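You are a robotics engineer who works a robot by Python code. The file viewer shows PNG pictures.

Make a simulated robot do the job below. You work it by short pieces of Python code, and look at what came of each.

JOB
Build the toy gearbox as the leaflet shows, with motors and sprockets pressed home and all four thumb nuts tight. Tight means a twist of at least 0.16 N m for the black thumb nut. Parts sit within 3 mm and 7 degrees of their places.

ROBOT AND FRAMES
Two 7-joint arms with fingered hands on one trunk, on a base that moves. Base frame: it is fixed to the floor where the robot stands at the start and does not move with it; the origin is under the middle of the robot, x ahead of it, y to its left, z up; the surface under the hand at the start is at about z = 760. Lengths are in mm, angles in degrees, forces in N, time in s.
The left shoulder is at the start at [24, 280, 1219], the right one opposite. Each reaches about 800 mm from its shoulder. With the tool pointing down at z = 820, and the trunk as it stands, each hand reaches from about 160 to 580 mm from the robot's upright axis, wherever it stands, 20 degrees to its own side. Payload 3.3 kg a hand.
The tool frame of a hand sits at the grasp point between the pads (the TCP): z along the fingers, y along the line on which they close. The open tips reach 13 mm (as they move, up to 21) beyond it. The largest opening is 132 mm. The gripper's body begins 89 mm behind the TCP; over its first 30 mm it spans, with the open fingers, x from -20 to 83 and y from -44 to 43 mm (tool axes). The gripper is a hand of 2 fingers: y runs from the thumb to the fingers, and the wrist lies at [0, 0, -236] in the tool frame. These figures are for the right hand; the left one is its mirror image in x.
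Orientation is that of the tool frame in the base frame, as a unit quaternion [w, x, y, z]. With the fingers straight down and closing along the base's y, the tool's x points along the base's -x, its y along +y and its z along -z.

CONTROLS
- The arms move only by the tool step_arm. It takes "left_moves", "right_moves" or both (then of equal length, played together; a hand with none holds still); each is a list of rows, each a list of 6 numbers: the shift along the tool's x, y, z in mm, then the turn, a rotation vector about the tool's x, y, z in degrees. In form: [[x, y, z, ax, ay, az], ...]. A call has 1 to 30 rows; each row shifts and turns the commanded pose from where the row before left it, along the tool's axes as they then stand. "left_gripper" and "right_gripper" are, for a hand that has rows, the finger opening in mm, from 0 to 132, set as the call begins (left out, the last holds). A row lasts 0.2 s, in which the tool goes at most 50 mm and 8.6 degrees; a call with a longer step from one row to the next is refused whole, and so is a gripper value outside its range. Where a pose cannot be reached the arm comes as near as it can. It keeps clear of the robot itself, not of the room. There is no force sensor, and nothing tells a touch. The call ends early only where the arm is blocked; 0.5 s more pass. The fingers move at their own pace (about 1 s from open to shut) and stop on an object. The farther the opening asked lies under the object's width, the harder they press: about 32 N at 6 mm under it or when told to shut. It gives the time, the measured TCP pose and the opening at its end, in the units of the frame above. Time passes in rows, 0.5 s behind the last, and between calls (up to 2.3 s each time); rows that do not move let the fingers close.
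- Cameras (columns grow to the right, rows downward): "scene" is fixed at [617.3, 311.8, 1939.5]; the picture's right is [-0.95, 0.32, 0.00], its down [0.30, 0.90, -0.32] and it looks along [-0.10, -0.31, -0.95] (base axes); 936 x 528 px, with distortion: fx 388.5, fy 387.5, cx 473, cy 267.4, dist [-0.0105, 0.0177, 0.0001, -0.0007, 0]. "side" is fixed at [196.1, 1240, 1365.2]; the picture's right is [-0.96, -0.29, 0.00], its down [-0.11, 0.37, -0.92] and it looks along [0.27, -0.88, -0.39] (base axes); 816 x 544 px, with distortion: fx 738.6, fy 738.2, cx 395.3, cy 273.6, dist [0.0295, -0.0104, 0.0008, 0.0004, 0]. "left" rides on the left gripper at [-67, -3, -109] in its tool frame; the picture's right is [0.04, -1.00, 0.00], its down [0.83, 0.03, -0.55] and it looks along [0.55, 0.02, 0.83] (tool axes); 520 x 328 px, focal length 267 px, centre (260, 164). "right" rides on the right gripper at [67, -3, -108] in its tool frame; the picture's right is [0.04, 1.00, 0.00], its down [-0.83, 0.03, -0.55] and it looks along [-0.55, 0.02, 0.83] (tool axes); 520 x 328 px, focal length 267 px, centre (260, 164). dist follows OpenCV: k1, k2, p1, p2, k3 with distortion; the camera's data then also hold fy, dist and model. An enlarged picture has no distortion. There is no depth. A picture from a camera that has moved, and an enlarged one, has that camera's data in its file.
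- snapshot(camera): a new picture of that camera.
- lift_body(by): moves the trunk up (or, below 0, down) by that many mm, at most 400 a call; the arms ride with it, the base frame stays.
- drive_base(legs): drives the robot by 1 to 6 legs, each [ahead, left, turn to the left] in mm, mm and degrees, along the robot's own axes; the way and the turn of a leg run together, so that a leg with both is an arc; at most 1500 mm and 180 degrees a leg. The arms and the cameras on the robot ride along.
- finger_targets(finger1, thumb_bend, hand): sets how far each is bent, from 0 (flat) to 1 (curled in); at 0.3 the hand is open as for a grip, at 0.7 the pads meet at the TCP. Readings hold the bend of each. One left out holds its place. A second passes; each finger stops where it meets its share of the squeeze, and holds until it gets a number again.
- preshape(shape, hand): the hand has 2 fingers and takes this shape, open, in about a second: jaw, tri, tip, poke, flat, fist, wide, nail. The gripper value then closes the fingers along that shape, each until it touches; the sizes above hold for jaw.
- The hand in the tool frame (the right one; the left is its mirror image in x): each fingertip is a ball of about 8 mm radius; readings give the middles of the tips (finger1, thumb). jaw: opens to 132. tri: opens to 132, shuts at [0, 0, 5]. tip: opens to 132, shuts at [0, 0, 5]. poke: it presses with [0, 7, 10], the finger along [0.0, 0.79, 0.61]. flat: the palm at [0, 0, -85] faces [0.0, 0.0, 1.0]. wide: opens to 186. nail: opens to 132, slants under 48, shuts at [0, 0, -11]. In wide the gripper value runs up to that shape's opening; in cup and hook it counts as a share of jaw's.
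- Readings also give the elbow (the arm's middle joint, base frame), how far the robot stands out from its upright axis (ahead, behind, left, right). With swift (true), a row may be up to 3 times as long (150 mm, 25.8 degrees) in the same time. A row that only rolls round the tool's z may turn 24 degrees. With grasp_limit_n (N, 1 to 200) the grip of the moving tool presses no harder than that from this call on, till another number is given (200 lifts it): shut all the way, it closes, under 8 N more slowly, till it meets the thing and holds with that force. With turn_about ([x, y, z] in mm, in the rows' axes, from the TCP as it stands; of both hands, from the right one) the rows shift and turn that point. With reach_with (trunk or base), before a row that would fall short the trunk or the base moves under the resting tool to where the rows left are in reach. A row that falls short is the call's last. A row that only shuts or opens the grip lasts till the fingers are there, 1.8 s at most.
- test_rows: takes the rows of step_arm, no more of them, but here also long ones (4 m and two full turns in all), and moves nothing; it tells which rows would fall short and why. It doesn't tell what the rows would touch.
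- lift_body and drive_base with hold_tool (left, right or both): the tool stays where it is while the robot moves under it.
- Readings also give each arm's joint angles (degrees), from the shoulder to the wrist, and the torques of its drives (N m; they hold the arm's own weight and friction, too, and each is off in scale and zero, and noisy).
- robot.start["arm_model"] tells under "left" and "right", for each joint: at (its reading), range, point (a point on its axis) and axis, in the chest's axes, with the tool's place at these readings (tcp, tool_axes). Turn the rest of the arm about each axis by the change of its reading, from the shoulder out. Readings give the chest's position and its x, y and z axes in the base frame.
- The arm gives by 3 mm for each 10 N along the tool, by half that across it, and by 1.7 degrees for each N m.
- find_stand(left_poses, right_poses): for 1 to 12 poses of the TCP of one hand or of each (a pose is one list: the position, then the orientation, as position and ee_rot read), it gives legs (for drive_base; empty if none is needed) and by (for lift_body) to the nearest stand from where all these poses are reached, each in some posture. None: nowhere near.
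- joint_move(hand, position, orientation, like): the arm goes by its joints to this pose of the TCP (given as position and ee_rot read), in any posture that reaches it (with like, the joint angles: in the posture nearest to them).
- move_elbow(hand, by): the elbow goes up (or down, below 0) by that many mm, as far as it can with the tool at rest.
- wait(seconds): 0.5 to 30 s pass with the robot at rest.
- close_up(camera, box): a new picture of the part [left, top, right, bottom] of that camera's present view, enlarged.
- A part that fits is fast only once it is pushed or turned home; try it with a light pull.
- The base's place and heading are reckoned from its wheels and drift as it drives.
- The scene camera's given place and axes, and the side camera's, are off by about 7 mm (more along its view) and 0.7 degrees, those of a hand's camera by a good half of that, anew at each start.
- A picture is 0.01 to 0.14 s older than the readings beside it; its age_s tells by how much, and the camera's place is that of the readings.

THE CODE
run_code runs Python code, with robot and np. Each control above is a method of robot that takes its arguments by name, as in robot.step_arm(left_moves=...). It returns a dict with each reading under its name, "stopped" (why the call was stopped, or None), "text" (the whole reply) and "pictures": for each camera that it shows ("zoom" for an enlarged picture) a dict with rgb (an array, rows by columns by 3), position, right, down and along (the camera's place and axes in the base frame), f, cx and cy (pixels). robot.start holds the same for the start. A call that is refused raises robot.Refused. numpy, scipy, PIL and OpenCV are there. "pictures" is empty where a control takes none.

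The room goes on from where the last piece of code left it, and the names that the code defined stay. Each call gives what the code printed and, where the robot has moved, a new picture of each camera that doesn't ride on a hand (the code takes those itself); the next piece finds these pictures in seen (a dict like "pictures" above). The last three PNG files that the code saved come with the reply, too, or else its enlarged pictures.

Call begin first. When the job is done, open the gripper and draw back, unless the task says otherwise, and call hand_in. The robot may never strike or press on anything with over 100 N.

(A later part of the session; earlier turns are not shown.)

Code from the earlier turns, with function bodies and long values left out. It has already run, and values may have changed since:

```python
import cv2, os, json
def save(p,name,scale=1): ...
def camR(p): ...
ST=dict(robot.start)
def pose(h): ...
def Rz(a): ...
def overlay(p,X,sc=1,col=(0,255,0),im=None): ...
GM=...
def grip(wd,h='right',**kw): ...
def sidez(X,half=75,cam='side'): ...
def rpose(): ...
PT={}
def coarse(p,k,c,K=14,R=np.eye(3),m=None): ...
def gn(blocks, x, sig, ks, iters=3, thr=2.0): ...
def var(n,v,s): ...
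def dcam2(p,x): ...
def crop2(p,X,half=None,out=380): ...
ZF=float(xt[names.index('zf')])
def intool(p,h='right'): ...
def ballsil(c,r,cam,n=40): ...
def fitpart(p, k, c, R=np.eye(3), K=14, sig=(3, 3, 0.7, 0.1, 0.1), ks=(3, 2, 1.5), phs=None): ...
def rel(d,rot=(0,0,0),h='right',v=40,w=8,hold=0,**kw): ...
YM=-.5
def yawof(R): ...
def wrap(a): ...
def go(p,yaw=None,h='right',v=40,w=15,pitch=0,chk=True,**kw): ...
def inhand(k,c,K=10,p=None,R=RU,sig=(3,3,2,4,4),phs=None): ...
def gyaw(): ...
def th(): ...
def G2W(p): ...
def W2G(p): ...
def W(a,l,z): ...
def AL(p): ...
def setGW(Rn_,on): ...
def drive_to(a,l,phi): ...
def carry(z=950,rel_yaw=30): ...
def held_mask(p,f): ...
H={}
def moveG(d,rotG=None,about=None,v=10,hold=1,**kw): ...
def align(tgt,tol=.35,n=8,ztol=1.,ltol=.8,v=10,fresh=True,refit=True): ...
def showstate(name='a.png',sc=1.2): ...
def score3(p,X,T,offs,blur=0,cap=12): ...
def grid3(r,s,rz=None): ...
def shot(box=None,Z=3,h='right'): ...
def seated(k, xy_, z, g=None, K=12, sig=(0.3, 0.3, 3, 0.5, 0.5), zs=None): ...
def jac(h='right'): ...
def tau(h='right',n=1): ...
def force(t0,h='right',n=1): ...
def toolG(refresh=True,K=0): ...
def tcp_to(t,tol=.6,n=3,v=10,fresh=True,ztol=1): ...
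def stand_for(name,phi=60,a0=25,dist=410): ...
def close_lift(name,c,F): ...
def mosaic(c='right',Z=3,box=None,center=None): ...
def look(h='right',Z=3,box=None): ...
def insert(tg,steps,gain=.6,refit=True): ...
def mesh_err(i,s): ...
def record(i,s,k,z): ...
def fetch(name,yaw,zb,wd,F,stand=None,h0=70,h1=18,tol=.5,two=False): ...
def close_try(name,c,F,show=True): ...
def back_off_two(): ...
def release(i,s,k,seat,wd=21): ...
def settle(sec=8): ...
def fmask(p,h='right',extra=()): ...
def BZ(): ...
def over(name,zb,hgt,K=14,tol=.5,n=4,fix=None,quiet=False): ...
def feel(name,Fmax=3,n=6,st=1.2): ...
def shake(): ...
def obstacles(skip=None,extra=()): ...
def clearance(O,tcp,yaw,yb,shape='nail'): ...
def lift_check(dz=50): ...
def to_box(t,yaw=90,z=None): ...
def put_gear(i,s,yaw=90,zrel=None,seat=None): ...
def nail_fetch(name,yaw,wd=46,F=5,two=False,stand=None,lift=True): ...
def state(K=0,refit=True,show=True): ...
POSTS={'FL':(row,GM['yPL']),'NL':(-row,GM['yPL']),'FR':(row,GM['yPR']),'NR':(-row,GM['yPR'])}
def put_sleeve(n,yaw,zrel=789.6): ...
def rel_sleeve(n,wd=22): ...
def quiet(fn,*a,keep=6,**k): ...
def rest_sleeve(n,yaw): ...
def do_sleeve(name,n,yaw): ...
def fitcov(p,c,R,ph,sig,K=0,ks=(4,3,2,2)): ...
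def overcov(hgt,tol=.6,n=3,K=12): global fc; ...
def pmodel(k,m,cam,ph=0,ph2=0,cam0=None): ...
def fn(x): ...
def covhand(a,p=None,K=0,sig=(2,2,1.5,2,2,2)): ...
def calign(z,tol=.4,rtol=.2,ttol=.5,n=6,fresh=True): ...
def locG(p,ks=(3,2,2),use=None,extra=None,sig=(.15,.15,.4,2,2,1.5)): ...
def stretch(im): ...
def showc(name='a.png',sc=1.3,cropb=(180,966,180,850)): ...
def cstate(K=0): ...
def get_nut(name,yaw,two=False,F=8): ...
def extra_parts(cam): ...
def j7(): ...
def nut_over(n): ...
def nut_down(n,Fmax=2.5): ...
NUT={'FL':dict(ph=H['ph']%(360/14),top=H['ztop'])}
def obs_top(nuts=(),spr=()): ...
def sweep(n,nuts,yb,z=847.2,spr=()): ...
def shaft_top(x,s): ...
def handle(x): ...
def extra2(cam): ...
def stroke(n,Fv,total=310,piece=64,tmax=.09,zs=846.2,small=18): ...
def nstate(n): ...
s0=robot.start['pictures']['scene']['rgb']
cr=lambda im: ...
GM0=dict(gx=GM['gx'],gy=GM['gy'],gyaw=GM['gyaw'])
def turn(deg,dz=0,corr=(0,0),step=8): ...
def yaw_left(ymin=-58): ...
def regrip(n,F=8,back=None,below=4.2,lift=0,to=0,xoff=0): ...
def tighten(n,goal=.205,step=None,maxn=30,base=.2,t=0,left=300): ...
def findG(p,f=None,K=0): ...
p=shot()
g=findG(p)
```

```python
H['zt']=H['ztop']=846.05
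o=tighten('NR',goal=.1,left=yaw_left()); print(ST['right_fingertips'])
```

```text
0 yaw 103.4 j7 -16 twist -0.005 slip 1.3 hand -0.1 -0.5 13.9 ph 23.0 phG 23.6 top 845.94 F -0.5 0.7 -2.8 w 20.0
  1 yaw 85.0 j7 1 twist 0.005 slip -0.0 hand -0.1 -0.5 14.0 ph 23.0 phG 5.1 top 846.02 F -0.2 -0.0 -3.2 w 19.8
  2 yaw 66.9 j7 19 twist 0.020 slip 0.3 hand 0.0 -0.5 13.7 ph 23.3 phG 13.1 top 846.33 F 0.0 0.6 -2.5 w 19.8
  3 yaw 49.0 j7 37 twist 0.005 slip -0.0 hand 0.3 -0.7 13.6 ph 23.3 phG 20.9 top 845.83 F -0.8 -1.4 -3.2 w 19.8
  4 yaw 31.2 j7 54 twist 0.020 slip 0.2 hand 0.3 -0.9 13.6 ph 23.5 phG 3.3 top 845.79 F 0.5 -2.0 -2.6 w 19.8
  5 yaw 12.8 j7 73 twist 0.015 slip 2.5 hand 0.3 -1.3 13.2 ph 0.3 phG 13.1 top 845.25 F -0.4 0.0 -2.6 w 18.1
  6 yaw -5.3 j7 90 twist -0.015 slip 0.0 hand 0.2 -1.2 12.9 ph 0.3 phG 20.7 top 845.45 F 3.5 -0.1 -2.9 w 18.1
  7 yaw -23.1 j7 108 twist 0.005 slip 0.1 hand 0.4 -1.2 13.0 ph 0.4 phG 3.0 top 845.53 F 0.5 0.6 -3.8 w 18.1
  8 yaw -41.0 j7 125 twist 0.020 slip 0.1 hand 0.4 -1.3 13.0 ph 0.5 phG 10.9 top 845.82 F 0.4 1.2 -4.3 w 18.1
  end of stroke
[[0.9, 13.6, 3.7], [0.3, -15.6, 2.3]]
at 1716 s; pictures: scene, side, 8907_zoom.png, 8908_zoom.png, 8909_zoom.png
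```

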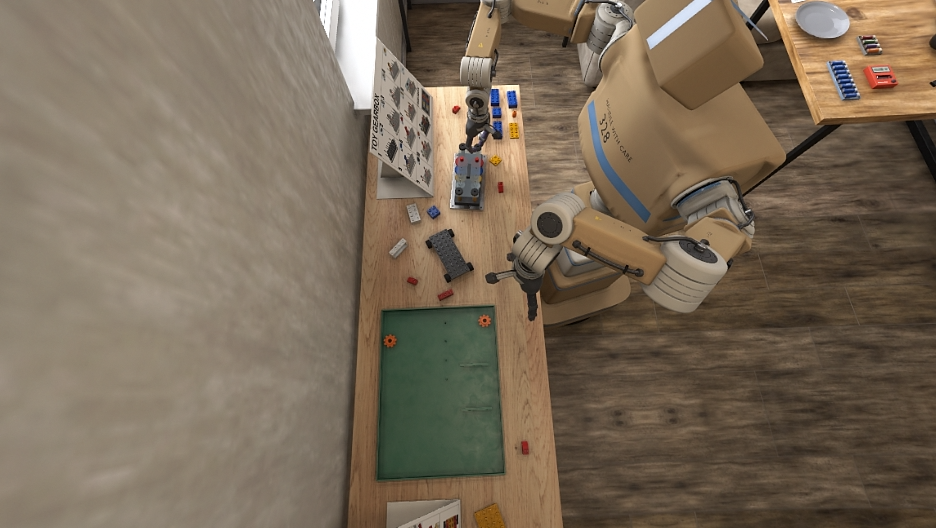

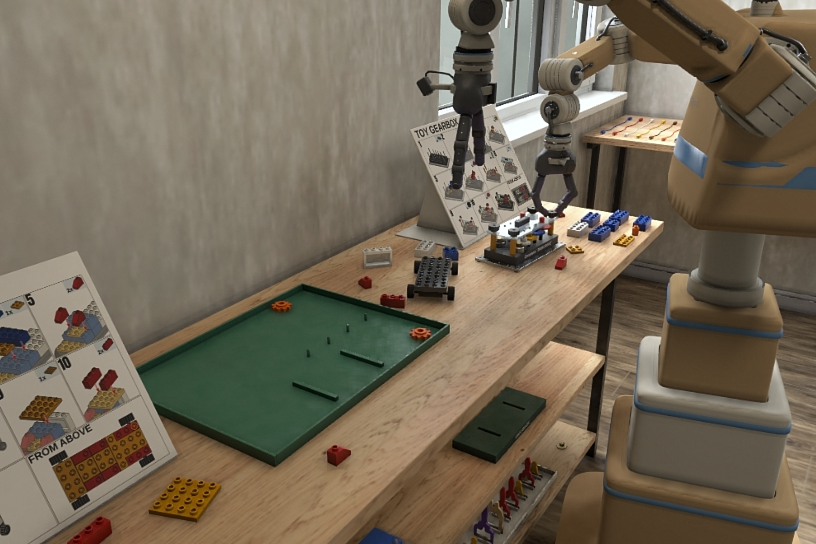

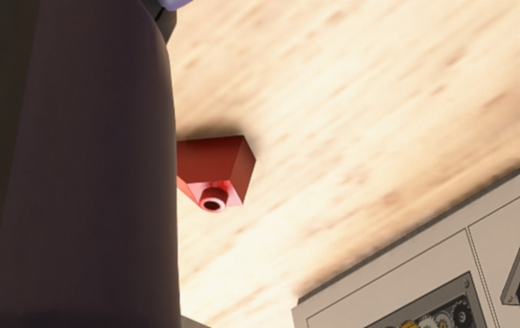

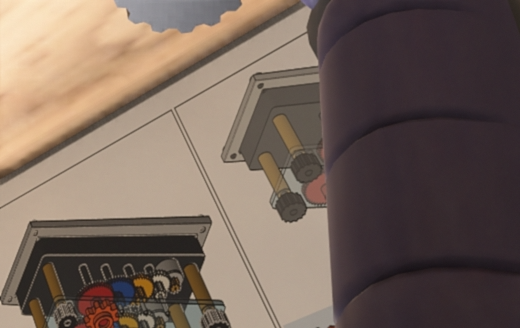

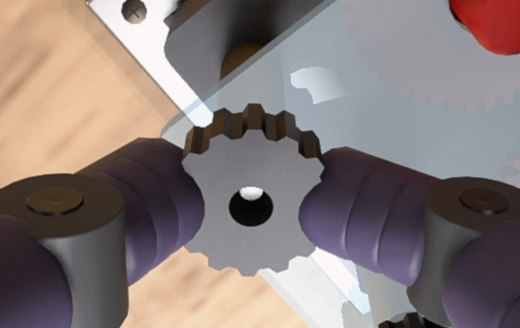

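```python
H['zt']=H['ztop']=845.85
Fv=regrip('NR',F=32,lift=6,below=3.3,to=13,back=195); print(ST['right_fingertips'],ST['right_grip_width'])
o=tighten('NR',goal=.1,left=yaw_left(38)); print(ST['right_fingertips'])
```

```text
yaw 154 j7 -66 tau 0.20 nut -25.1 -84.6 top 845.77 hand -0.4 -0.3 14.1 ph 9.9 phG 9.4 F 1.5 1.0 -2.6 fit 41/91
[[0.0, 17.0, 5.4], [-0.4, -16.8, 3.8]] 19.9
  0 yaw 136.1 j7 -49 twist 0.010 slip -0.1 hand -0.4 -0.2 13.9 ph 9.8 phG 17.3 top 845.80 F 1.0 2.5 -3.4 w 19.8
  1 yaw 117.6 j7 -31 twist 0.015 slip 0.0 hand -0.2 -0.4 14.1 ph 9.9 phG 24.6 top 846.08 F 2.9 0.4 -2.6 w 19.8
  2 yaw 99.6 j7 -14 twist 0.025 slip 0.0 hand -0.4 -0.4 14.2 ph 9.9 phG 6.6 top 845.90 F 3.0 0.1 -1.8 w 19.9
  3 yaw 82.0 j7 4 twist 0.045 slip 0.4 hand -0.6 -0.4 14.3 ph 10.2 phG 15.1 top 845.58 F 4.1 -0.3 -1.7 w 19.9
  4 yaw 63.9 j7 21 twist 0.055 slip 0.9 hand -0.4 -0.2 13.9 ph 11.1 phG 23.6 top 845.73 F 1.5 1.2 -2.9 w 19.9
  5 yaw 46.0 j7 40 twist 0.075 slip 0.5 hand 0.1 -0.3 13.7 ph 11.6 phG 6.1 top 845.32 F -1.2 -1.0 -3.3 w 19.8
  end of stroke
[[0.0, 17.0, 5.4], [-0.4, -16.8, 3.8]]
at 1734 s; pictures: scene, side, 9017_zoom.png, 9018_zoom.png, 9019_zoom.png
```

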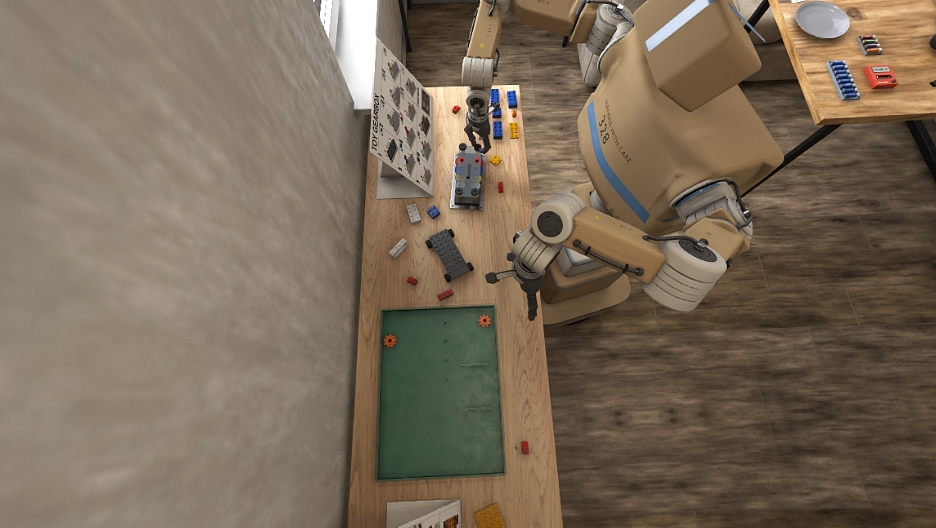

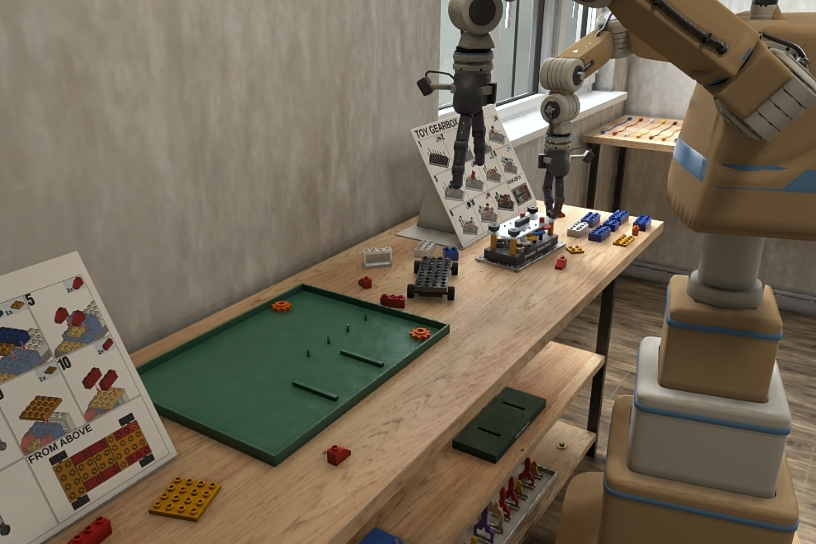

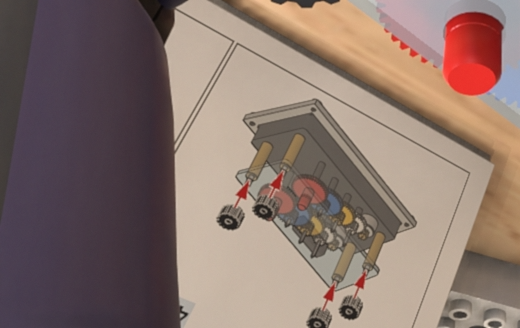

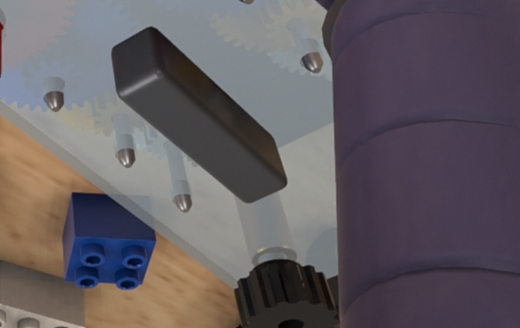

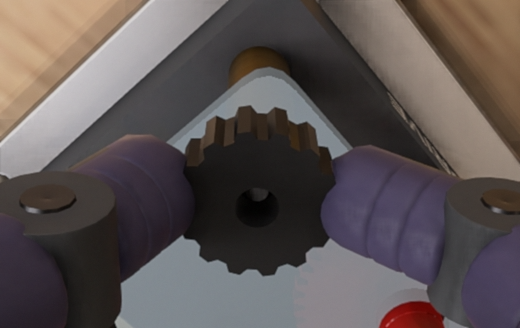

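```python
H['zt']=H['ztop']=845.75
Fv=regrip('NR',F=32,lift=6,below=3.4,to=0,back=104); print(ST['right_fingertips'],ST['right_grip_width'])
o=tighten('NR',goal=.205,t=.075,left=yaw_left(38)); print(ST['right_fingertips'])
```

```text
yaw 150 j7 -62 tau 0.11 nut -25.1 -84.6 top 845.52 hand 0.2 -0.5 14.5 ph 11.9 phG 7.5 F -0.3 0.4 -0.6 fit 42/90
[[0.0, 16.5, 4.2], [0.0, -16.8, 3.8]] 21.0
  0 yaw 132.2 j7 -45 twist 0.112 slip 5.5 hand 0.2 -0.3 14.5 ph 17.4 phG 21.0 top 845.61 F -0.7 1.3 -3.0 w 20.9
  1 yaw 124.4 j7 -37 twist 0.128 slip 0.8 hand 0.4 -0.3 14.4 ph 18.1 phG 14.0 top 845.62 F -0.8 0.7 -2.1 w 20.9
  2 yaw 116.4 j7 -30 twist 0.158 slip 0.6 hand 0.3 -0.3 14.6 ph 18.8 phG 6.6 top 845.59 F -0.6 0.8 -2.1 w 20.9
  3 yaw 108.3 j7 -22 twist 0.148 slip 0.8 hand 0.2 -0.3 14.6 ph 19.5 phG 25.0 top 845.50 F -0.7 0.9 -2.1 w 21.1
  4 yaw 100.1 j7 -14 twist 0.180 slip 0.8 hand 0.5 -0.3 14.8 ph 20.3 phG 17.6 top 845.83 F -1.3 -0.7 -6.0 w 21.1
  5 yaw 94.1 j7 -8 twist 0.197 slip 0.9 hand 0.6 -0.4 14.8 ph 21.3 phG 12.5 top 845.78 F -1.6 -1.3 -5.2 w 21.1
  6 yaw 88.6 j7 -2 twist 0.203 slip 0.8 hand 0.7 -0.4 14.7 ph 22.0 phG 7.8 top 845.84 F -1.6 -1.1 -3.7 w 21.2
  7 yaw 82.6 j7 4 twist 0.218 slip 0.6 hand 0.9 -0.3 14.6 ph 22.6 phG 2.4 top 845.65 F -2.3 -1.5 -3.1 w 21.1
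[[0.0, 16.5, 4.2], [0.0, -16.8, 3.8]]
at 1767 s; pictures: scene, side, 9196_zoom.png, 9197_zoom.png, 9198_zoom.png
```

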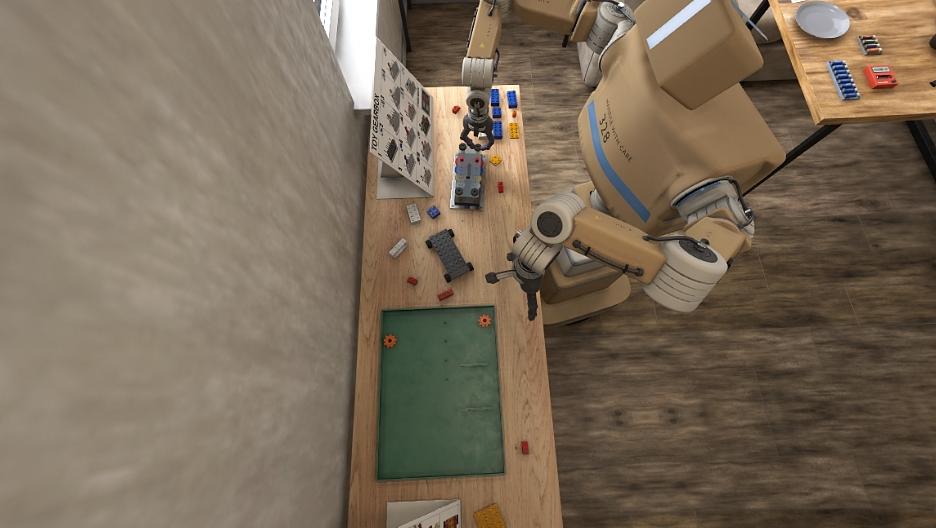

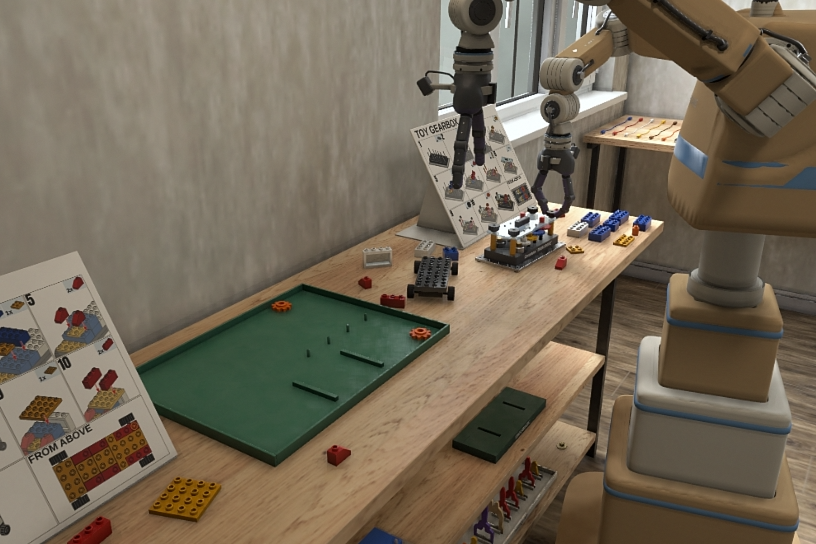

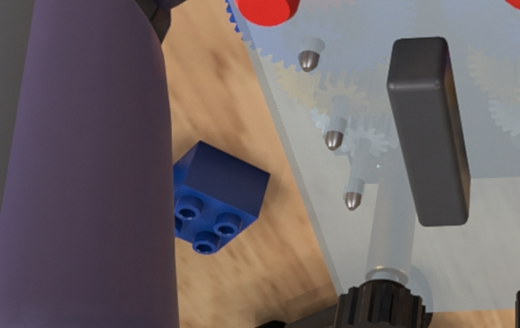

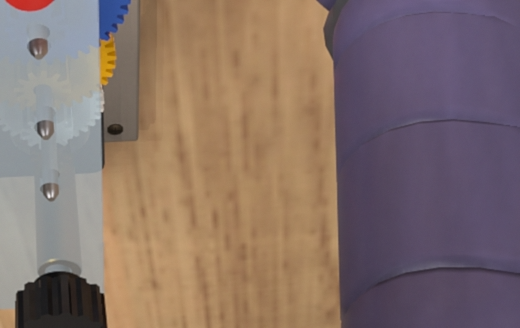

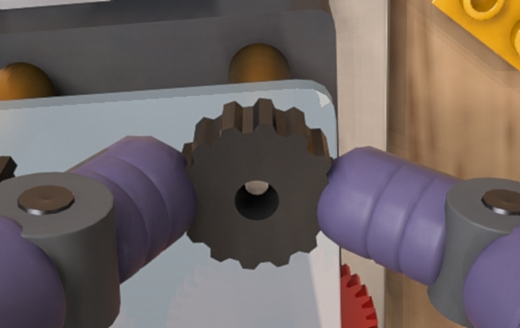

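```python
NUT['NR']=dict(ph=H['ph']%(360/14),top=845.7)
def visit(n,yaw,z=851.5):
    grip(34,grasp_limit_n=8); tp=W2G(pose('right')[0])
    if tp[2]<868: rel([0,0,-(872-tp[2])],v=8)
    go(G2W([*POSTS[n],872]),gyaw()+yaw); g=findG(shot()); print(g['info'],g['tp'],yawof(g['tR']))
    moveG(np.r_[POSTS[n],z+4]-g['tR']@[0,YM,0]-g['tp'],v=6) if False else None
    H['g']=g; moveG(np.r_[POSTS[n],z]-g['tR']@[0,YM,0]-g['tp'],v=6); H['g']=findG(shot()); print(H['g']['info'],H['g']['tp'])
def check(n,yaw,maxn=7,goal=.195):
    visit(n,yaw); H['zt']=H['ztop']=845.7
    regrip(n,F=32,back=0,below=3.4,to=0); return tighten(n,goal=goal,step=2.5,t=.16,maxn=maxn)
o=check('FR',155)
```

```text
{'med': 0.38, 'inl': 178, 'n': 668} [ 26.42 -85.63 870.63] 154.96198674210262
{'med': 0.34, 'inl': 168, 'n': 668} [ 24.58 -86.18 851.13]
 yaw 155 j7 -77 tau 0.19 nut 25.3 -84.8 top 845.33 hand 1.3 0.5 14.5 ph 22.9 phG 23.5 F 0.1 2.8 -3.0 fit 40/141
  0 yaw 152.6 j7 -75 twist 0.078 slip 2.3 hand 1.5 0.4 14.5 ph -0.4 phG 23.6 top 845.47 F 1.0 4.0 -4.8 w 21.2
  1 yaw 150.0 j7 -72 twist 0.042 slip 2.5 hand 0.9 0.6 14.3 ph 2.1 phG 23.5 top 845.24 F 0.5 2.3 -2.4 w 21.4
  2 yaw 147.5 j7 -70 twist 0.080 slip 2.5 hand 0.7 0.5 14.1 ph 4.6 phG 23.5 top 845.18 F 1.1 2.3 -2.3 w 21.4
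  3 yaw 145.2 j7 -68 twist 0.135 slip 1.9 hand 0.5 0.5 14.5 ph 6.5 phG 23.1 top 846.43 F 1.0 2.6 -2.8 w 21.3
  4 yaw 142.6 j7 -66 twist 0.157 slip 2.4 hand 0.1 0.5 14.6 ph 8.9 phG 22.9 top 846.39 F 0.7 2.4 -1.5 w 20.9
  5 yaw 140.4 j7 -64 twist 0.200 slip 1.9 hand 0.2 0.2 14.5 ph 10.8 phG 22.6 top 846.00 F 1.9 0.8 -1.0 w 20.9
at 1792 s; pictures: scene, side, 9355_zoom.png, 9356_zoom.png, 9357_zoom.png
```

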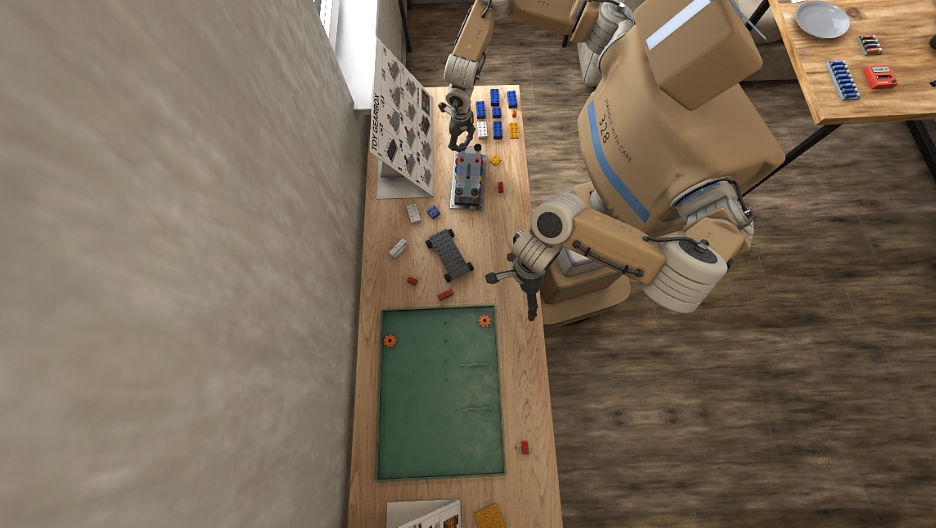

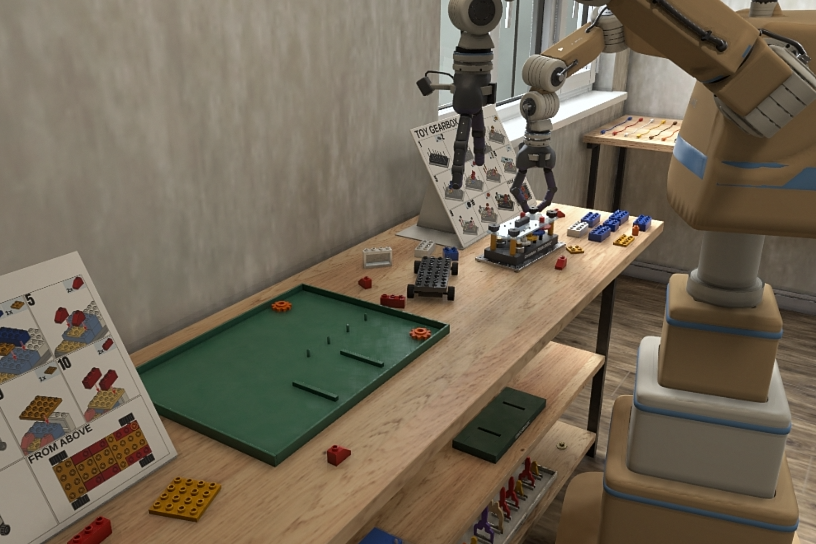

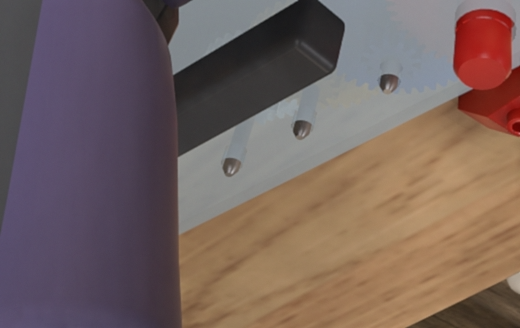

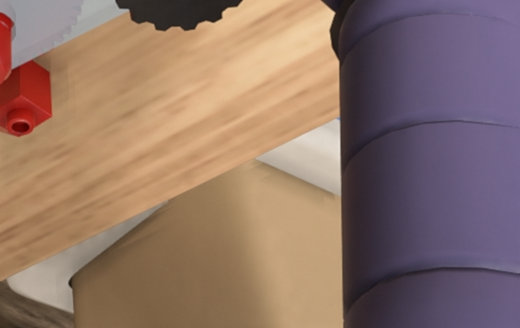

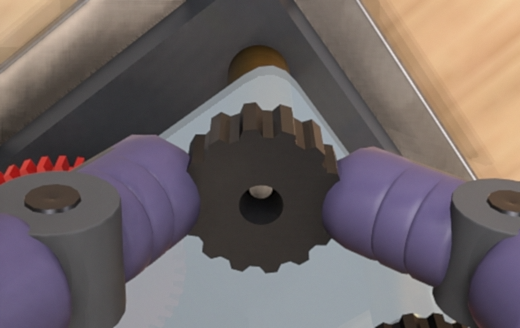

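```python
NUT['FR']=dict(ph=H['ph']%(360/14),top=845.7)
o=check('FL',205,goal=.18); print(NUT)
```

```text
{'med': 0.67, 'inl': 140, 'n': 668} [ 26.13  86.71 870.55] -154.98204032326203
{'med': 0.41, 'inl': 140, 'n': 668} [ 26.56  83.21 850.83]
 yaw -155 j7 -115 tau 0.15 nut 25.8 84.7 top 844.50 hand -0.5 -0.3 14.0 ph 19.5 phG 18.7 F 0.5 1.0 -2.0 fit 43/123
  0 yaw -157.4 j7 -113 twist -0.013 slip 2.5 hand 0.1 -0.3 13.8 ph 22.0 phG 18.9 top 845.43 F 2.4 2.0 -2.6 w 20.1
  1 yaw -159.8 j7 -111 twist 0.050 slip 2.1 hand 0.0 -0.4 13.6 ph 24.1 phG 18.6 top 845.63 F 0.9 1.8 -0.1 w 20.1
  2 yaw -162.0 j7 -109 twist 0.120 slip 2.0 hand 0.2 -0.4 13.6 ph 0.4 phG 18.4 top 845.77 F 0.9 2.9 -2.5 w 20.2
  3 yaw -164.5 j7 -107 twist 0.168 slip 2.2 hand 0.4 -0.4 13.5 ph 2.6 phG 18.1 top 845.72 F 2.2 2.3 0.5 w 20.2
  4 yaw -166.7 j7 -105 twist 0.215 slip 1.9 hand 0.5 -0.5 13.4 ph 4.5 phG 17.8 top 845.88 F 0.2 2.3 0.1 w 20.2
{'FL': {'ph': np.float64(18.036235955902136), 'top': np.float64(845.5887875067039)}, 'FR': {'ph': np.float64(22.591414132862134), 'top': 845.7}, 'NL': {'ph': np.float64(4.288740769732378), 'top': 845.7}, 'NR': {'ph': np.float64(2.3626679584848773), 'top': 845.7}}
at 1813 s; pictures: scene, side, 9491_zoom.png, 9492_zoom.png, 9493_zoom.png
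```

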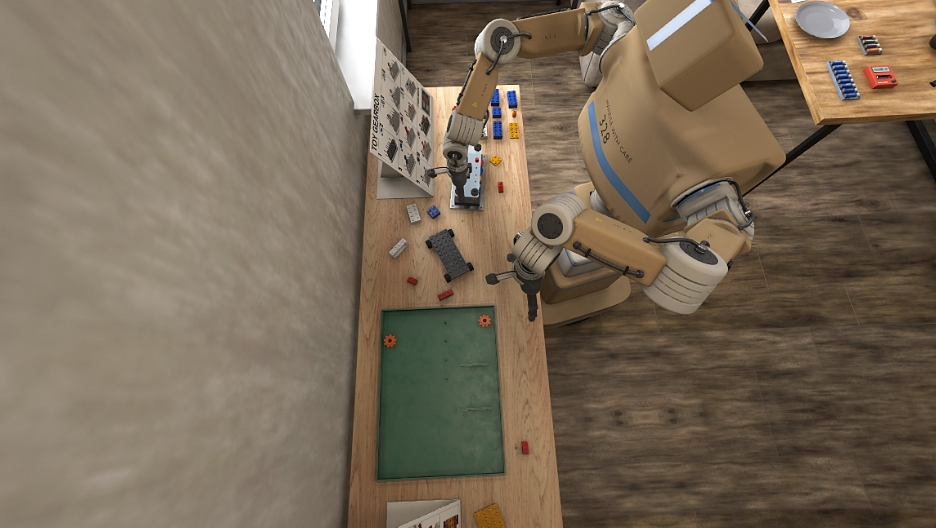

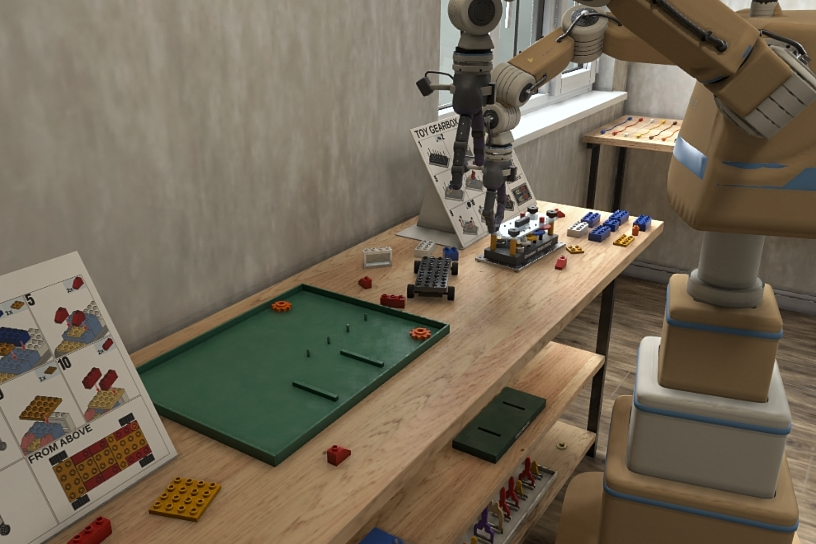

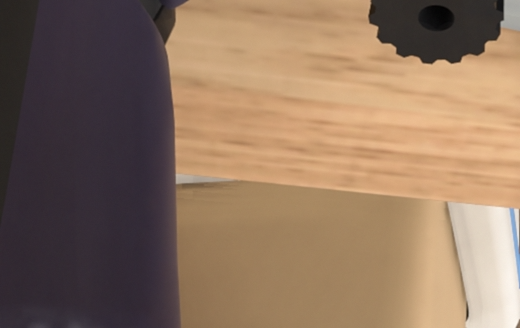

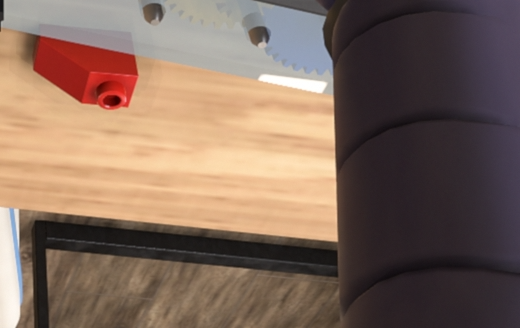

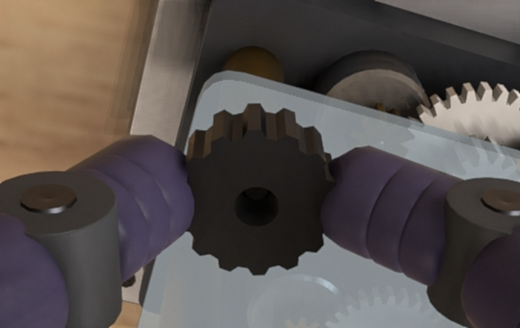

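```python
NUT['FL']['ph']=H['ph']%(360/14)
visit('NR',92,z=853); H['zt']=H['ztop']=845.7
regrip('NR',F=14,back=0,below=3.2,to=0)
def table_of_G(): return (GM['gx'],GM['gy'],GM['gyaw'])
ANCH=dict(o=AL(rpose()[0])[:2].copy(),h=rpose()[1]-th(),PT={k:AL(PT[k]) for k in PT})
def reanchor():
    o,h=rpose(); GM['gyaw']=ANCH['h']-h+gyaw(); GM['gx'],GM['gy']=ANCH['o']-(Rz(GM['gyaw'])@W2G(o))[:2]
    for k in PT: PT[k]=W(*ANCH['PT'][k][:2],ZF)
    return np.round([GM['gx']-GM0['gx'],GM['gy']-GM0['gy'],GM['gyaw']-GM0['gyaw']],2)
print(reanchor())
for i in range(2):
    moveG([2.0,.3,0],v=1,hold=2); Fv=nstate('NR'); g=H['g']; print('  off',reanchor(),'lean',np.degrees(g['tR'][:2,2]),ST['right_grip_width'])
```

```text
{'med': 0.51, 'inl': 250, 'n': 668} [-23.23 -84.66 870.69] 91.82702475913916
{'med': 0.61, 'inl': 210, 'n': 668} [-25.4  -84.99 853.04]
 yaw 92 j7 -6 tau 0.17 nut -25.2 -84.6 top 845.61 hand 0.4 -0.3 15.1 ph 14.2 phG 3.2 F 0.7 0.3 -3.0 fit 46/139
[-11.77  -2.69  -5.69]
 yaw 92 j7 -7 tau 0.14 nut -25.4 -84.5 top 845.77 hand 0.4 0.6 15.1 ph 14.2 phG 3.0 F -3.9 1.3 -2.7 fit 44/171
  off [-11.65  -3.29  -5.51] lean [0.19 0.24] 20.0
 yaw 92 j7 -7 tau 0.18 nut -25.4 -84.5 top 845.80 hand 0.7 1.8 15.0 ph 14.2 phG 3.0 F -6.4 1.1 -2.9 fit 43/131
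  off [-12.55  -3.02  -5.45] lean [0.04 0.17] 20.1
at 1827 s; pictures: scene, side, 9590_zoom.png, 9591_zoom.png, 9592_zoom.png
```

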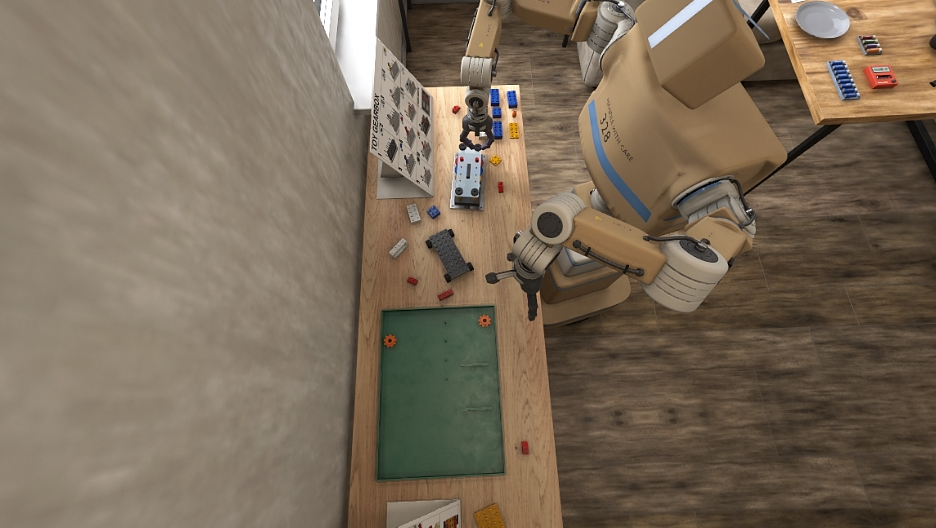

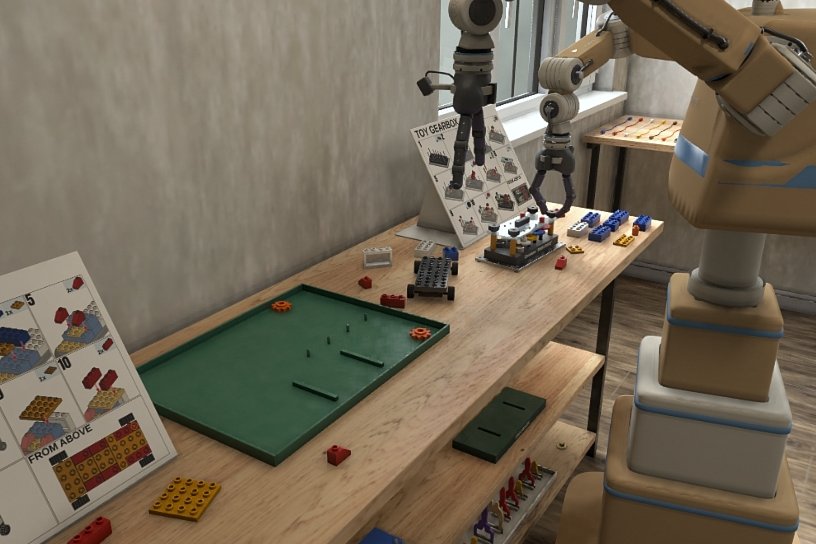

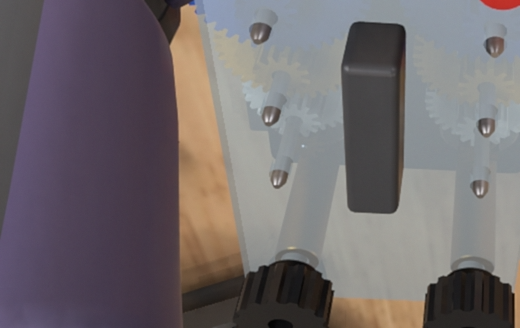

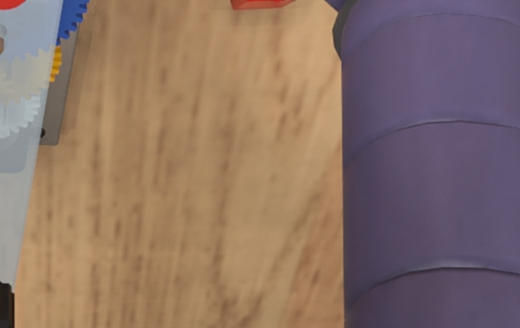

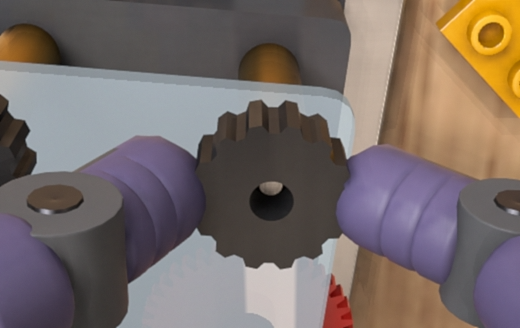

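```python
for i in range(5):
    moveG([2.0,.3,0],v=1,hold=2); Fv=nstate('NR'); g=H['g']; off=reanchor(); lean=np.degrees(g['tR'][:2,2]); print('  off',off,'lean',lean,ST['right_grip_width'])
    if np.hypot(*Fv[:2])>14 or np.abs(lean).max()>1 or abs(H['f']['c'][0])>2.5: break
```

```text
yaw 92 j7 -7 tau 0.18 nut -25.5 -84.6 top 845.72 hand 0.6 2.3 15.1 ph 14.2 phG 3.0 F -7.2 1.5 -3.4 fit 44/175
  off [-12.67  -3.76  -5.42] lean [0.03 0.07] 20.6
 yaw 91 j7 -8 tau 0.18 nut -24.8 -84.6 top 845.50 hand 1.0 2.6 14.8 ph 14.6 phG 3.2 F -8.3 1.5 -3.4 fit 44/159
  off [-12.54  -3.19  -5.2 ] lean [-0.46  0.19] 20.5
 yaw 91 j7 -8 tau 0.19 nut -24.4 -83.8 top 846.91 hand 1.9 2.6 13.9 ph 15.2 phG 3.6 F -8.3 0.0 -3.5 fit 42/111
  off [-10.1   -6.06  -5.1 ] lean [-0.19  0.11] 20.5
 yaw 91 j7 -9 tau 0.20 nut -24.1 -83.9 top 846.72 hand 2.4 2.7 13.8 ph 15.8 phG 4.0 F -8.7 0.3 -3.8 fit 41/121
  off [-8.51 -5.98 -4.75] lean [-0.03  0.07] 20.3
 yaw 91 j7 -9 tau 0.23 nut -19.8 -84.2 top 844.98 hand 2.4 2.6 14.8 ph 16.4 phG 4.8 F -9.0 -0.9 -3.9 fit 44/86
  off [-11.05  -4.91  -4.91] lean [-0.23 -0.05] 19.5
at 1833 s; pictures: scene, side, 9636_zoom.png, 9637_zoom.png, 9638_zoom.png
```

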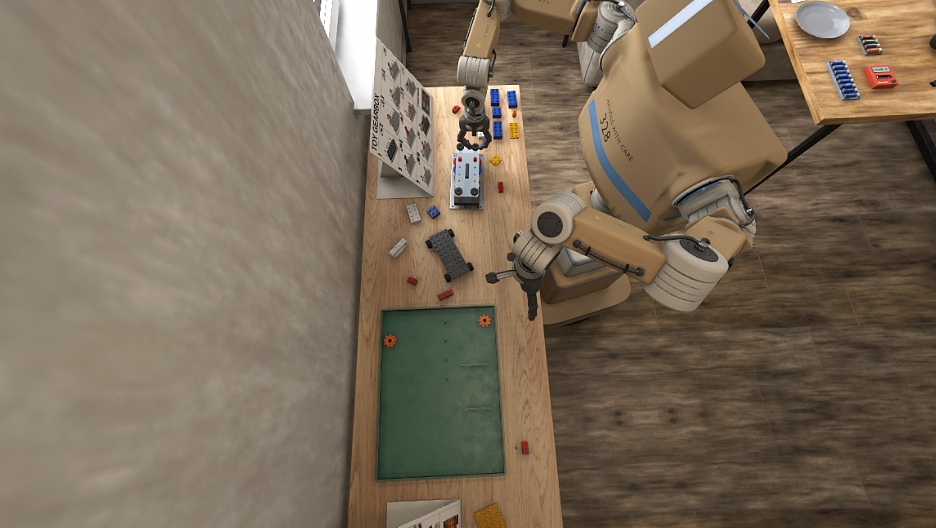

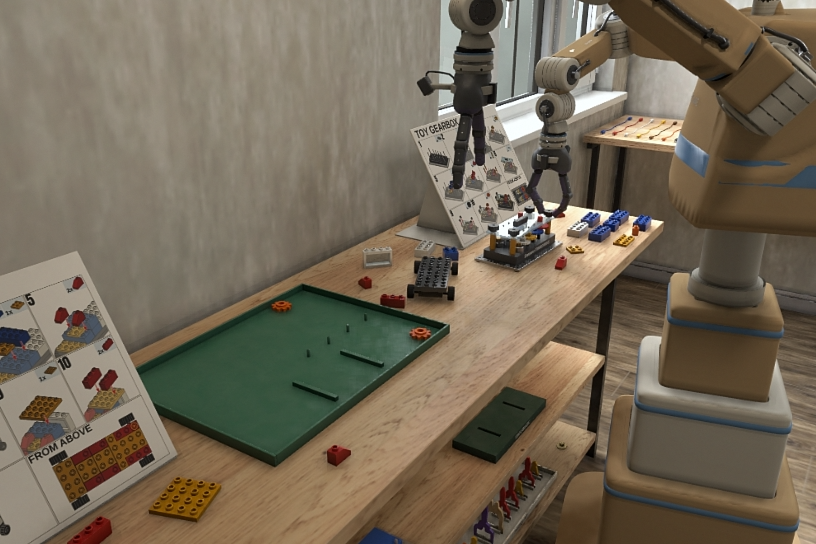

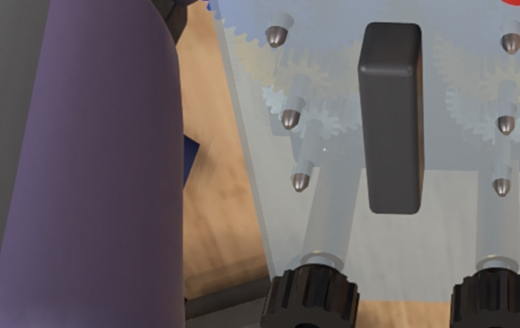

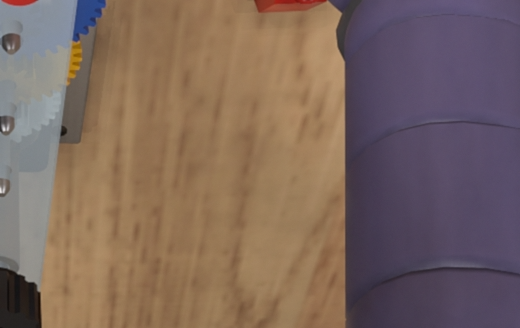

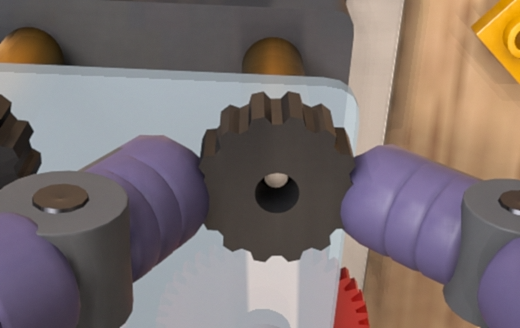

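```python
save(sidez(G2W([0,0,805])+[5,-8,0],120),'a.png')
r=robot.close_up(camera='scene',box=[410,110,530,230]); save(r['pictures']['zoom']['rgb'],'b.png')
showstate('c.png')
```

```text
at 1833 s; pictures: a.png, b.png, c.png
```

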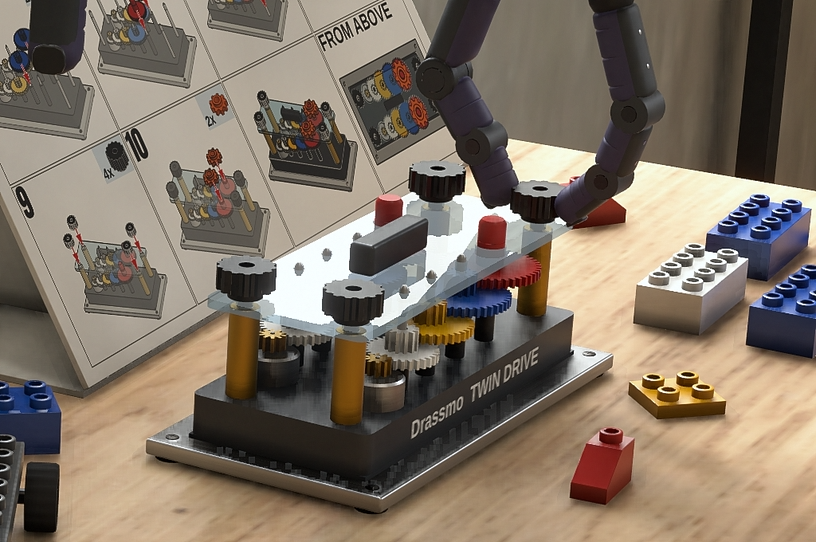

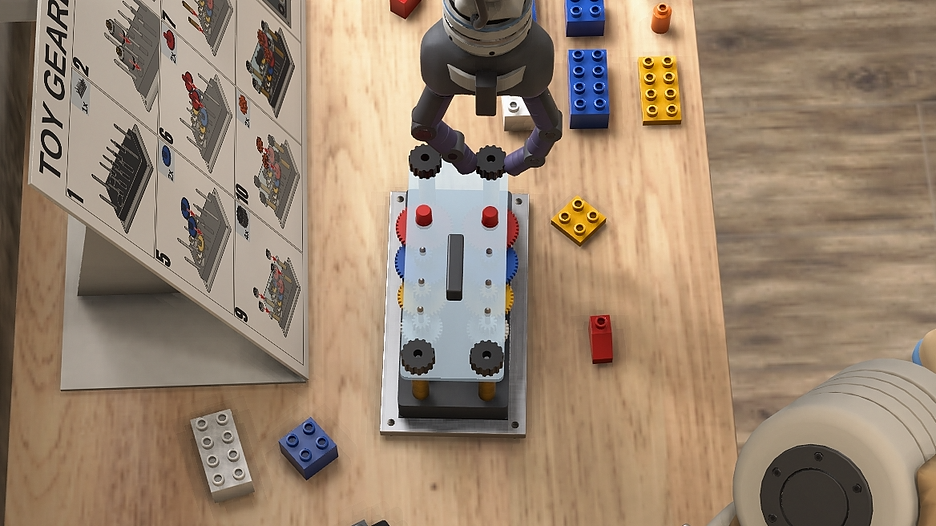

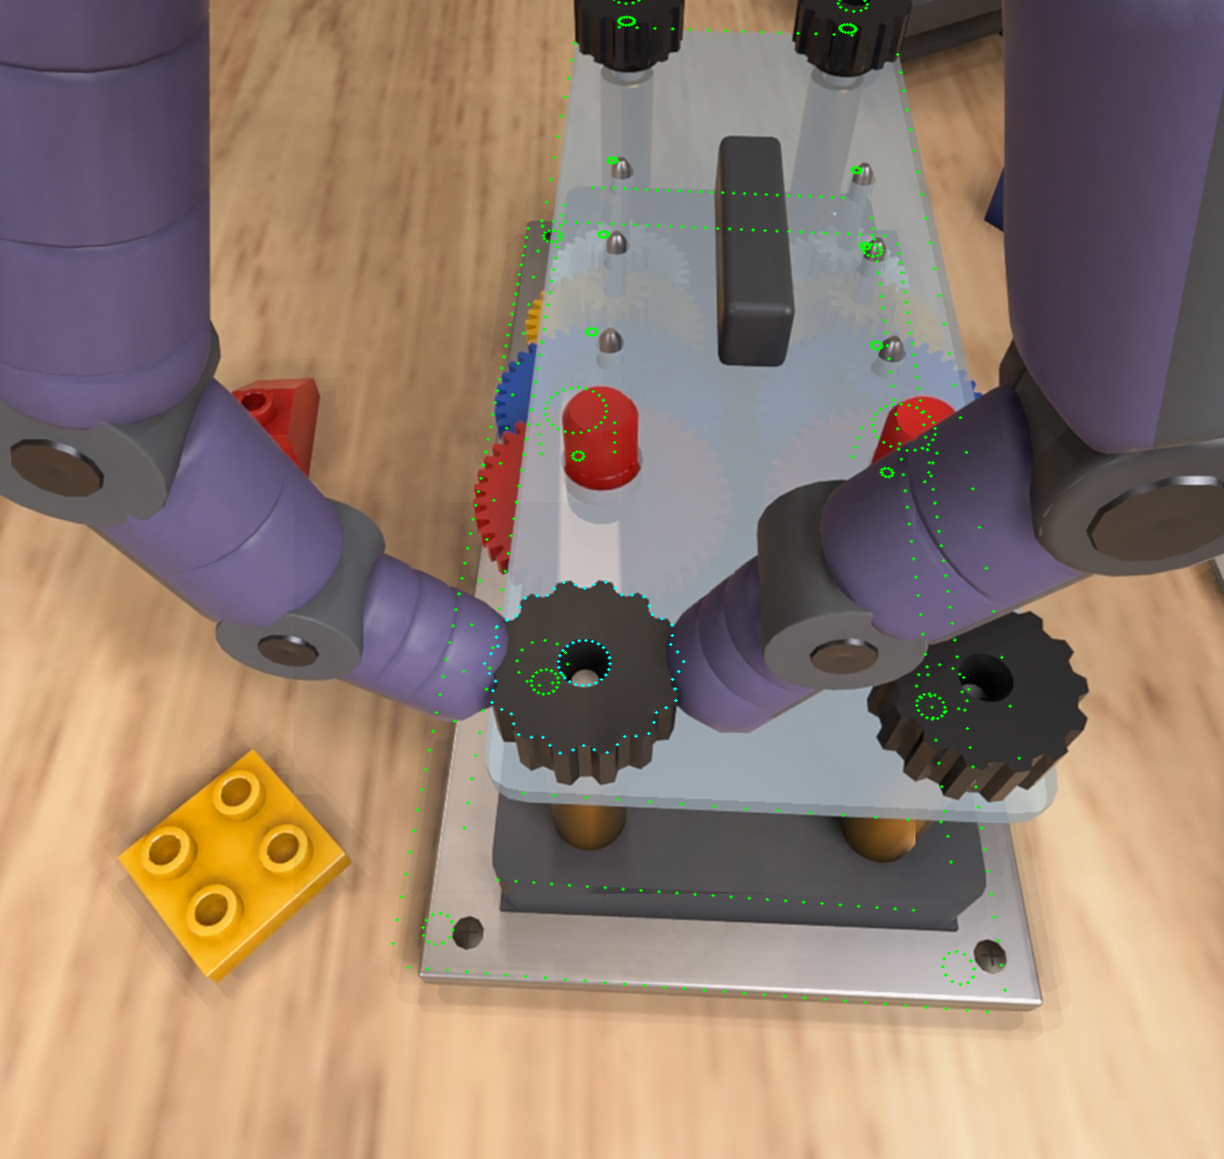

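```python
moveG([-4,-.6,0],v=1,hold=2); grip(34,grasp_limit_n=8); rel([0,0,-25],v=6)
SC=robot.start['pictures']['scene']
Kc=np.array([[388.5,0,473],[0,387.5,267.4],[0,0,1]]); Dc=np.array([-0.0105,0.0177,0.0001,-0.0007,0])
def blob(im,u,v):
    g=cv2.resize(im[int(v)-5:int(v)+6,int(u)-5:int(u)+6].astype(np.float32).mean(2),None,fx=10,fy=10,interpolation=cv2.INTER_CUBIC)
    d=cv2.GaussianBlur(g,(0,0),5)-cv2.GaussianBlur(g,(0,0),9); yy,xx=np.mgrid[:110,:110]
    cu,cv=(u-int(u)+5.5)*10-.5,(v-int(v)+5.5)*10-.5; d[(xx-cu)**2+(yy-cv)**2>13**2]=1e3
    j=np.unravel_index(d.argmin(),d.shape); return np.array([int(u)-5+(j[1]+.5)/10-.5,int(v)-5+(j[0]+.5)/10-.5])
def back_(uv):
    n=cv2.undistortPoints(np.array(uv,float).reshape(-1,1,2),Kc,Dc).reshape(-1,2); D=np.c_[n,np.ones(len(n))]@camR(SC); o=np.array(SC['position'])
    return (o+D*((768.3-o[2])/D[:,2])[:,None])[:,:2]
U0=[blob(s0,435+a/8-.5,135+b/8-.5) for a,b in((132,177),(349,172),(141,586),(369,579))]; P0=back_(U0)
SG=np.array([[1,-1],[-1,-1],[1,1],[-1,1]])*[47.81,100.78]
def rigid(A,B):
    a,b=A-A.mean(0),B-B.mean(0); an=np.degrees(np.arctan2((a[:,0]*b[:,1]-a[:,1]*b[:,0]).sum(),(a*b).sum())); return an,B.mean(0),np.abs(a@Rz(an)[:2,:2].T-b).max()
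an0,c0,r0=rigid(SG,P0); print(an0,c0,r0)
def slide_off(guess):
    im=np.mean([robot.snapshot(camera='scene')['pictures']['scene']['rgb'].astype(np.float32) for _ in range(2)],0)
    U=[blob(im,*u) for u in guess]; an,c,r=rigid(SG,back_(U)); d=Rz(-an0)[:2,:2]@(c-c0)
    print('  gearbox off start: %.1f %.1f mm, %.2f deg (res %.1f)'%(*d,an-an0,r)); return U,d,an-an0
cu=lambda a,b:(470+(a+1-468)/4.4-.5,170+(b+1-264)/4.4-.5)
U,d,da=slide_off([cu(400,198),cu(518,201),cu(391,422),cu(516,425)]); print(U0,U)
```

```text
-16.40330153836371 [ 412.91 -375.81] 0.7305025173848776
  gearbox off start: -4.8 -4.8 mm, -3.13 deg (res 0.5)
[array([450.95, 156.75]), array([478.25, 155.95]), array([452.15, 207.95]), array([480.85, 206.85])] [array([453.95, 155.05]), array([481.05, 155.35]), array([451.95, 205.85]), array([480.55, 206.25])]
at 1837 s; pictures: scene, side
```

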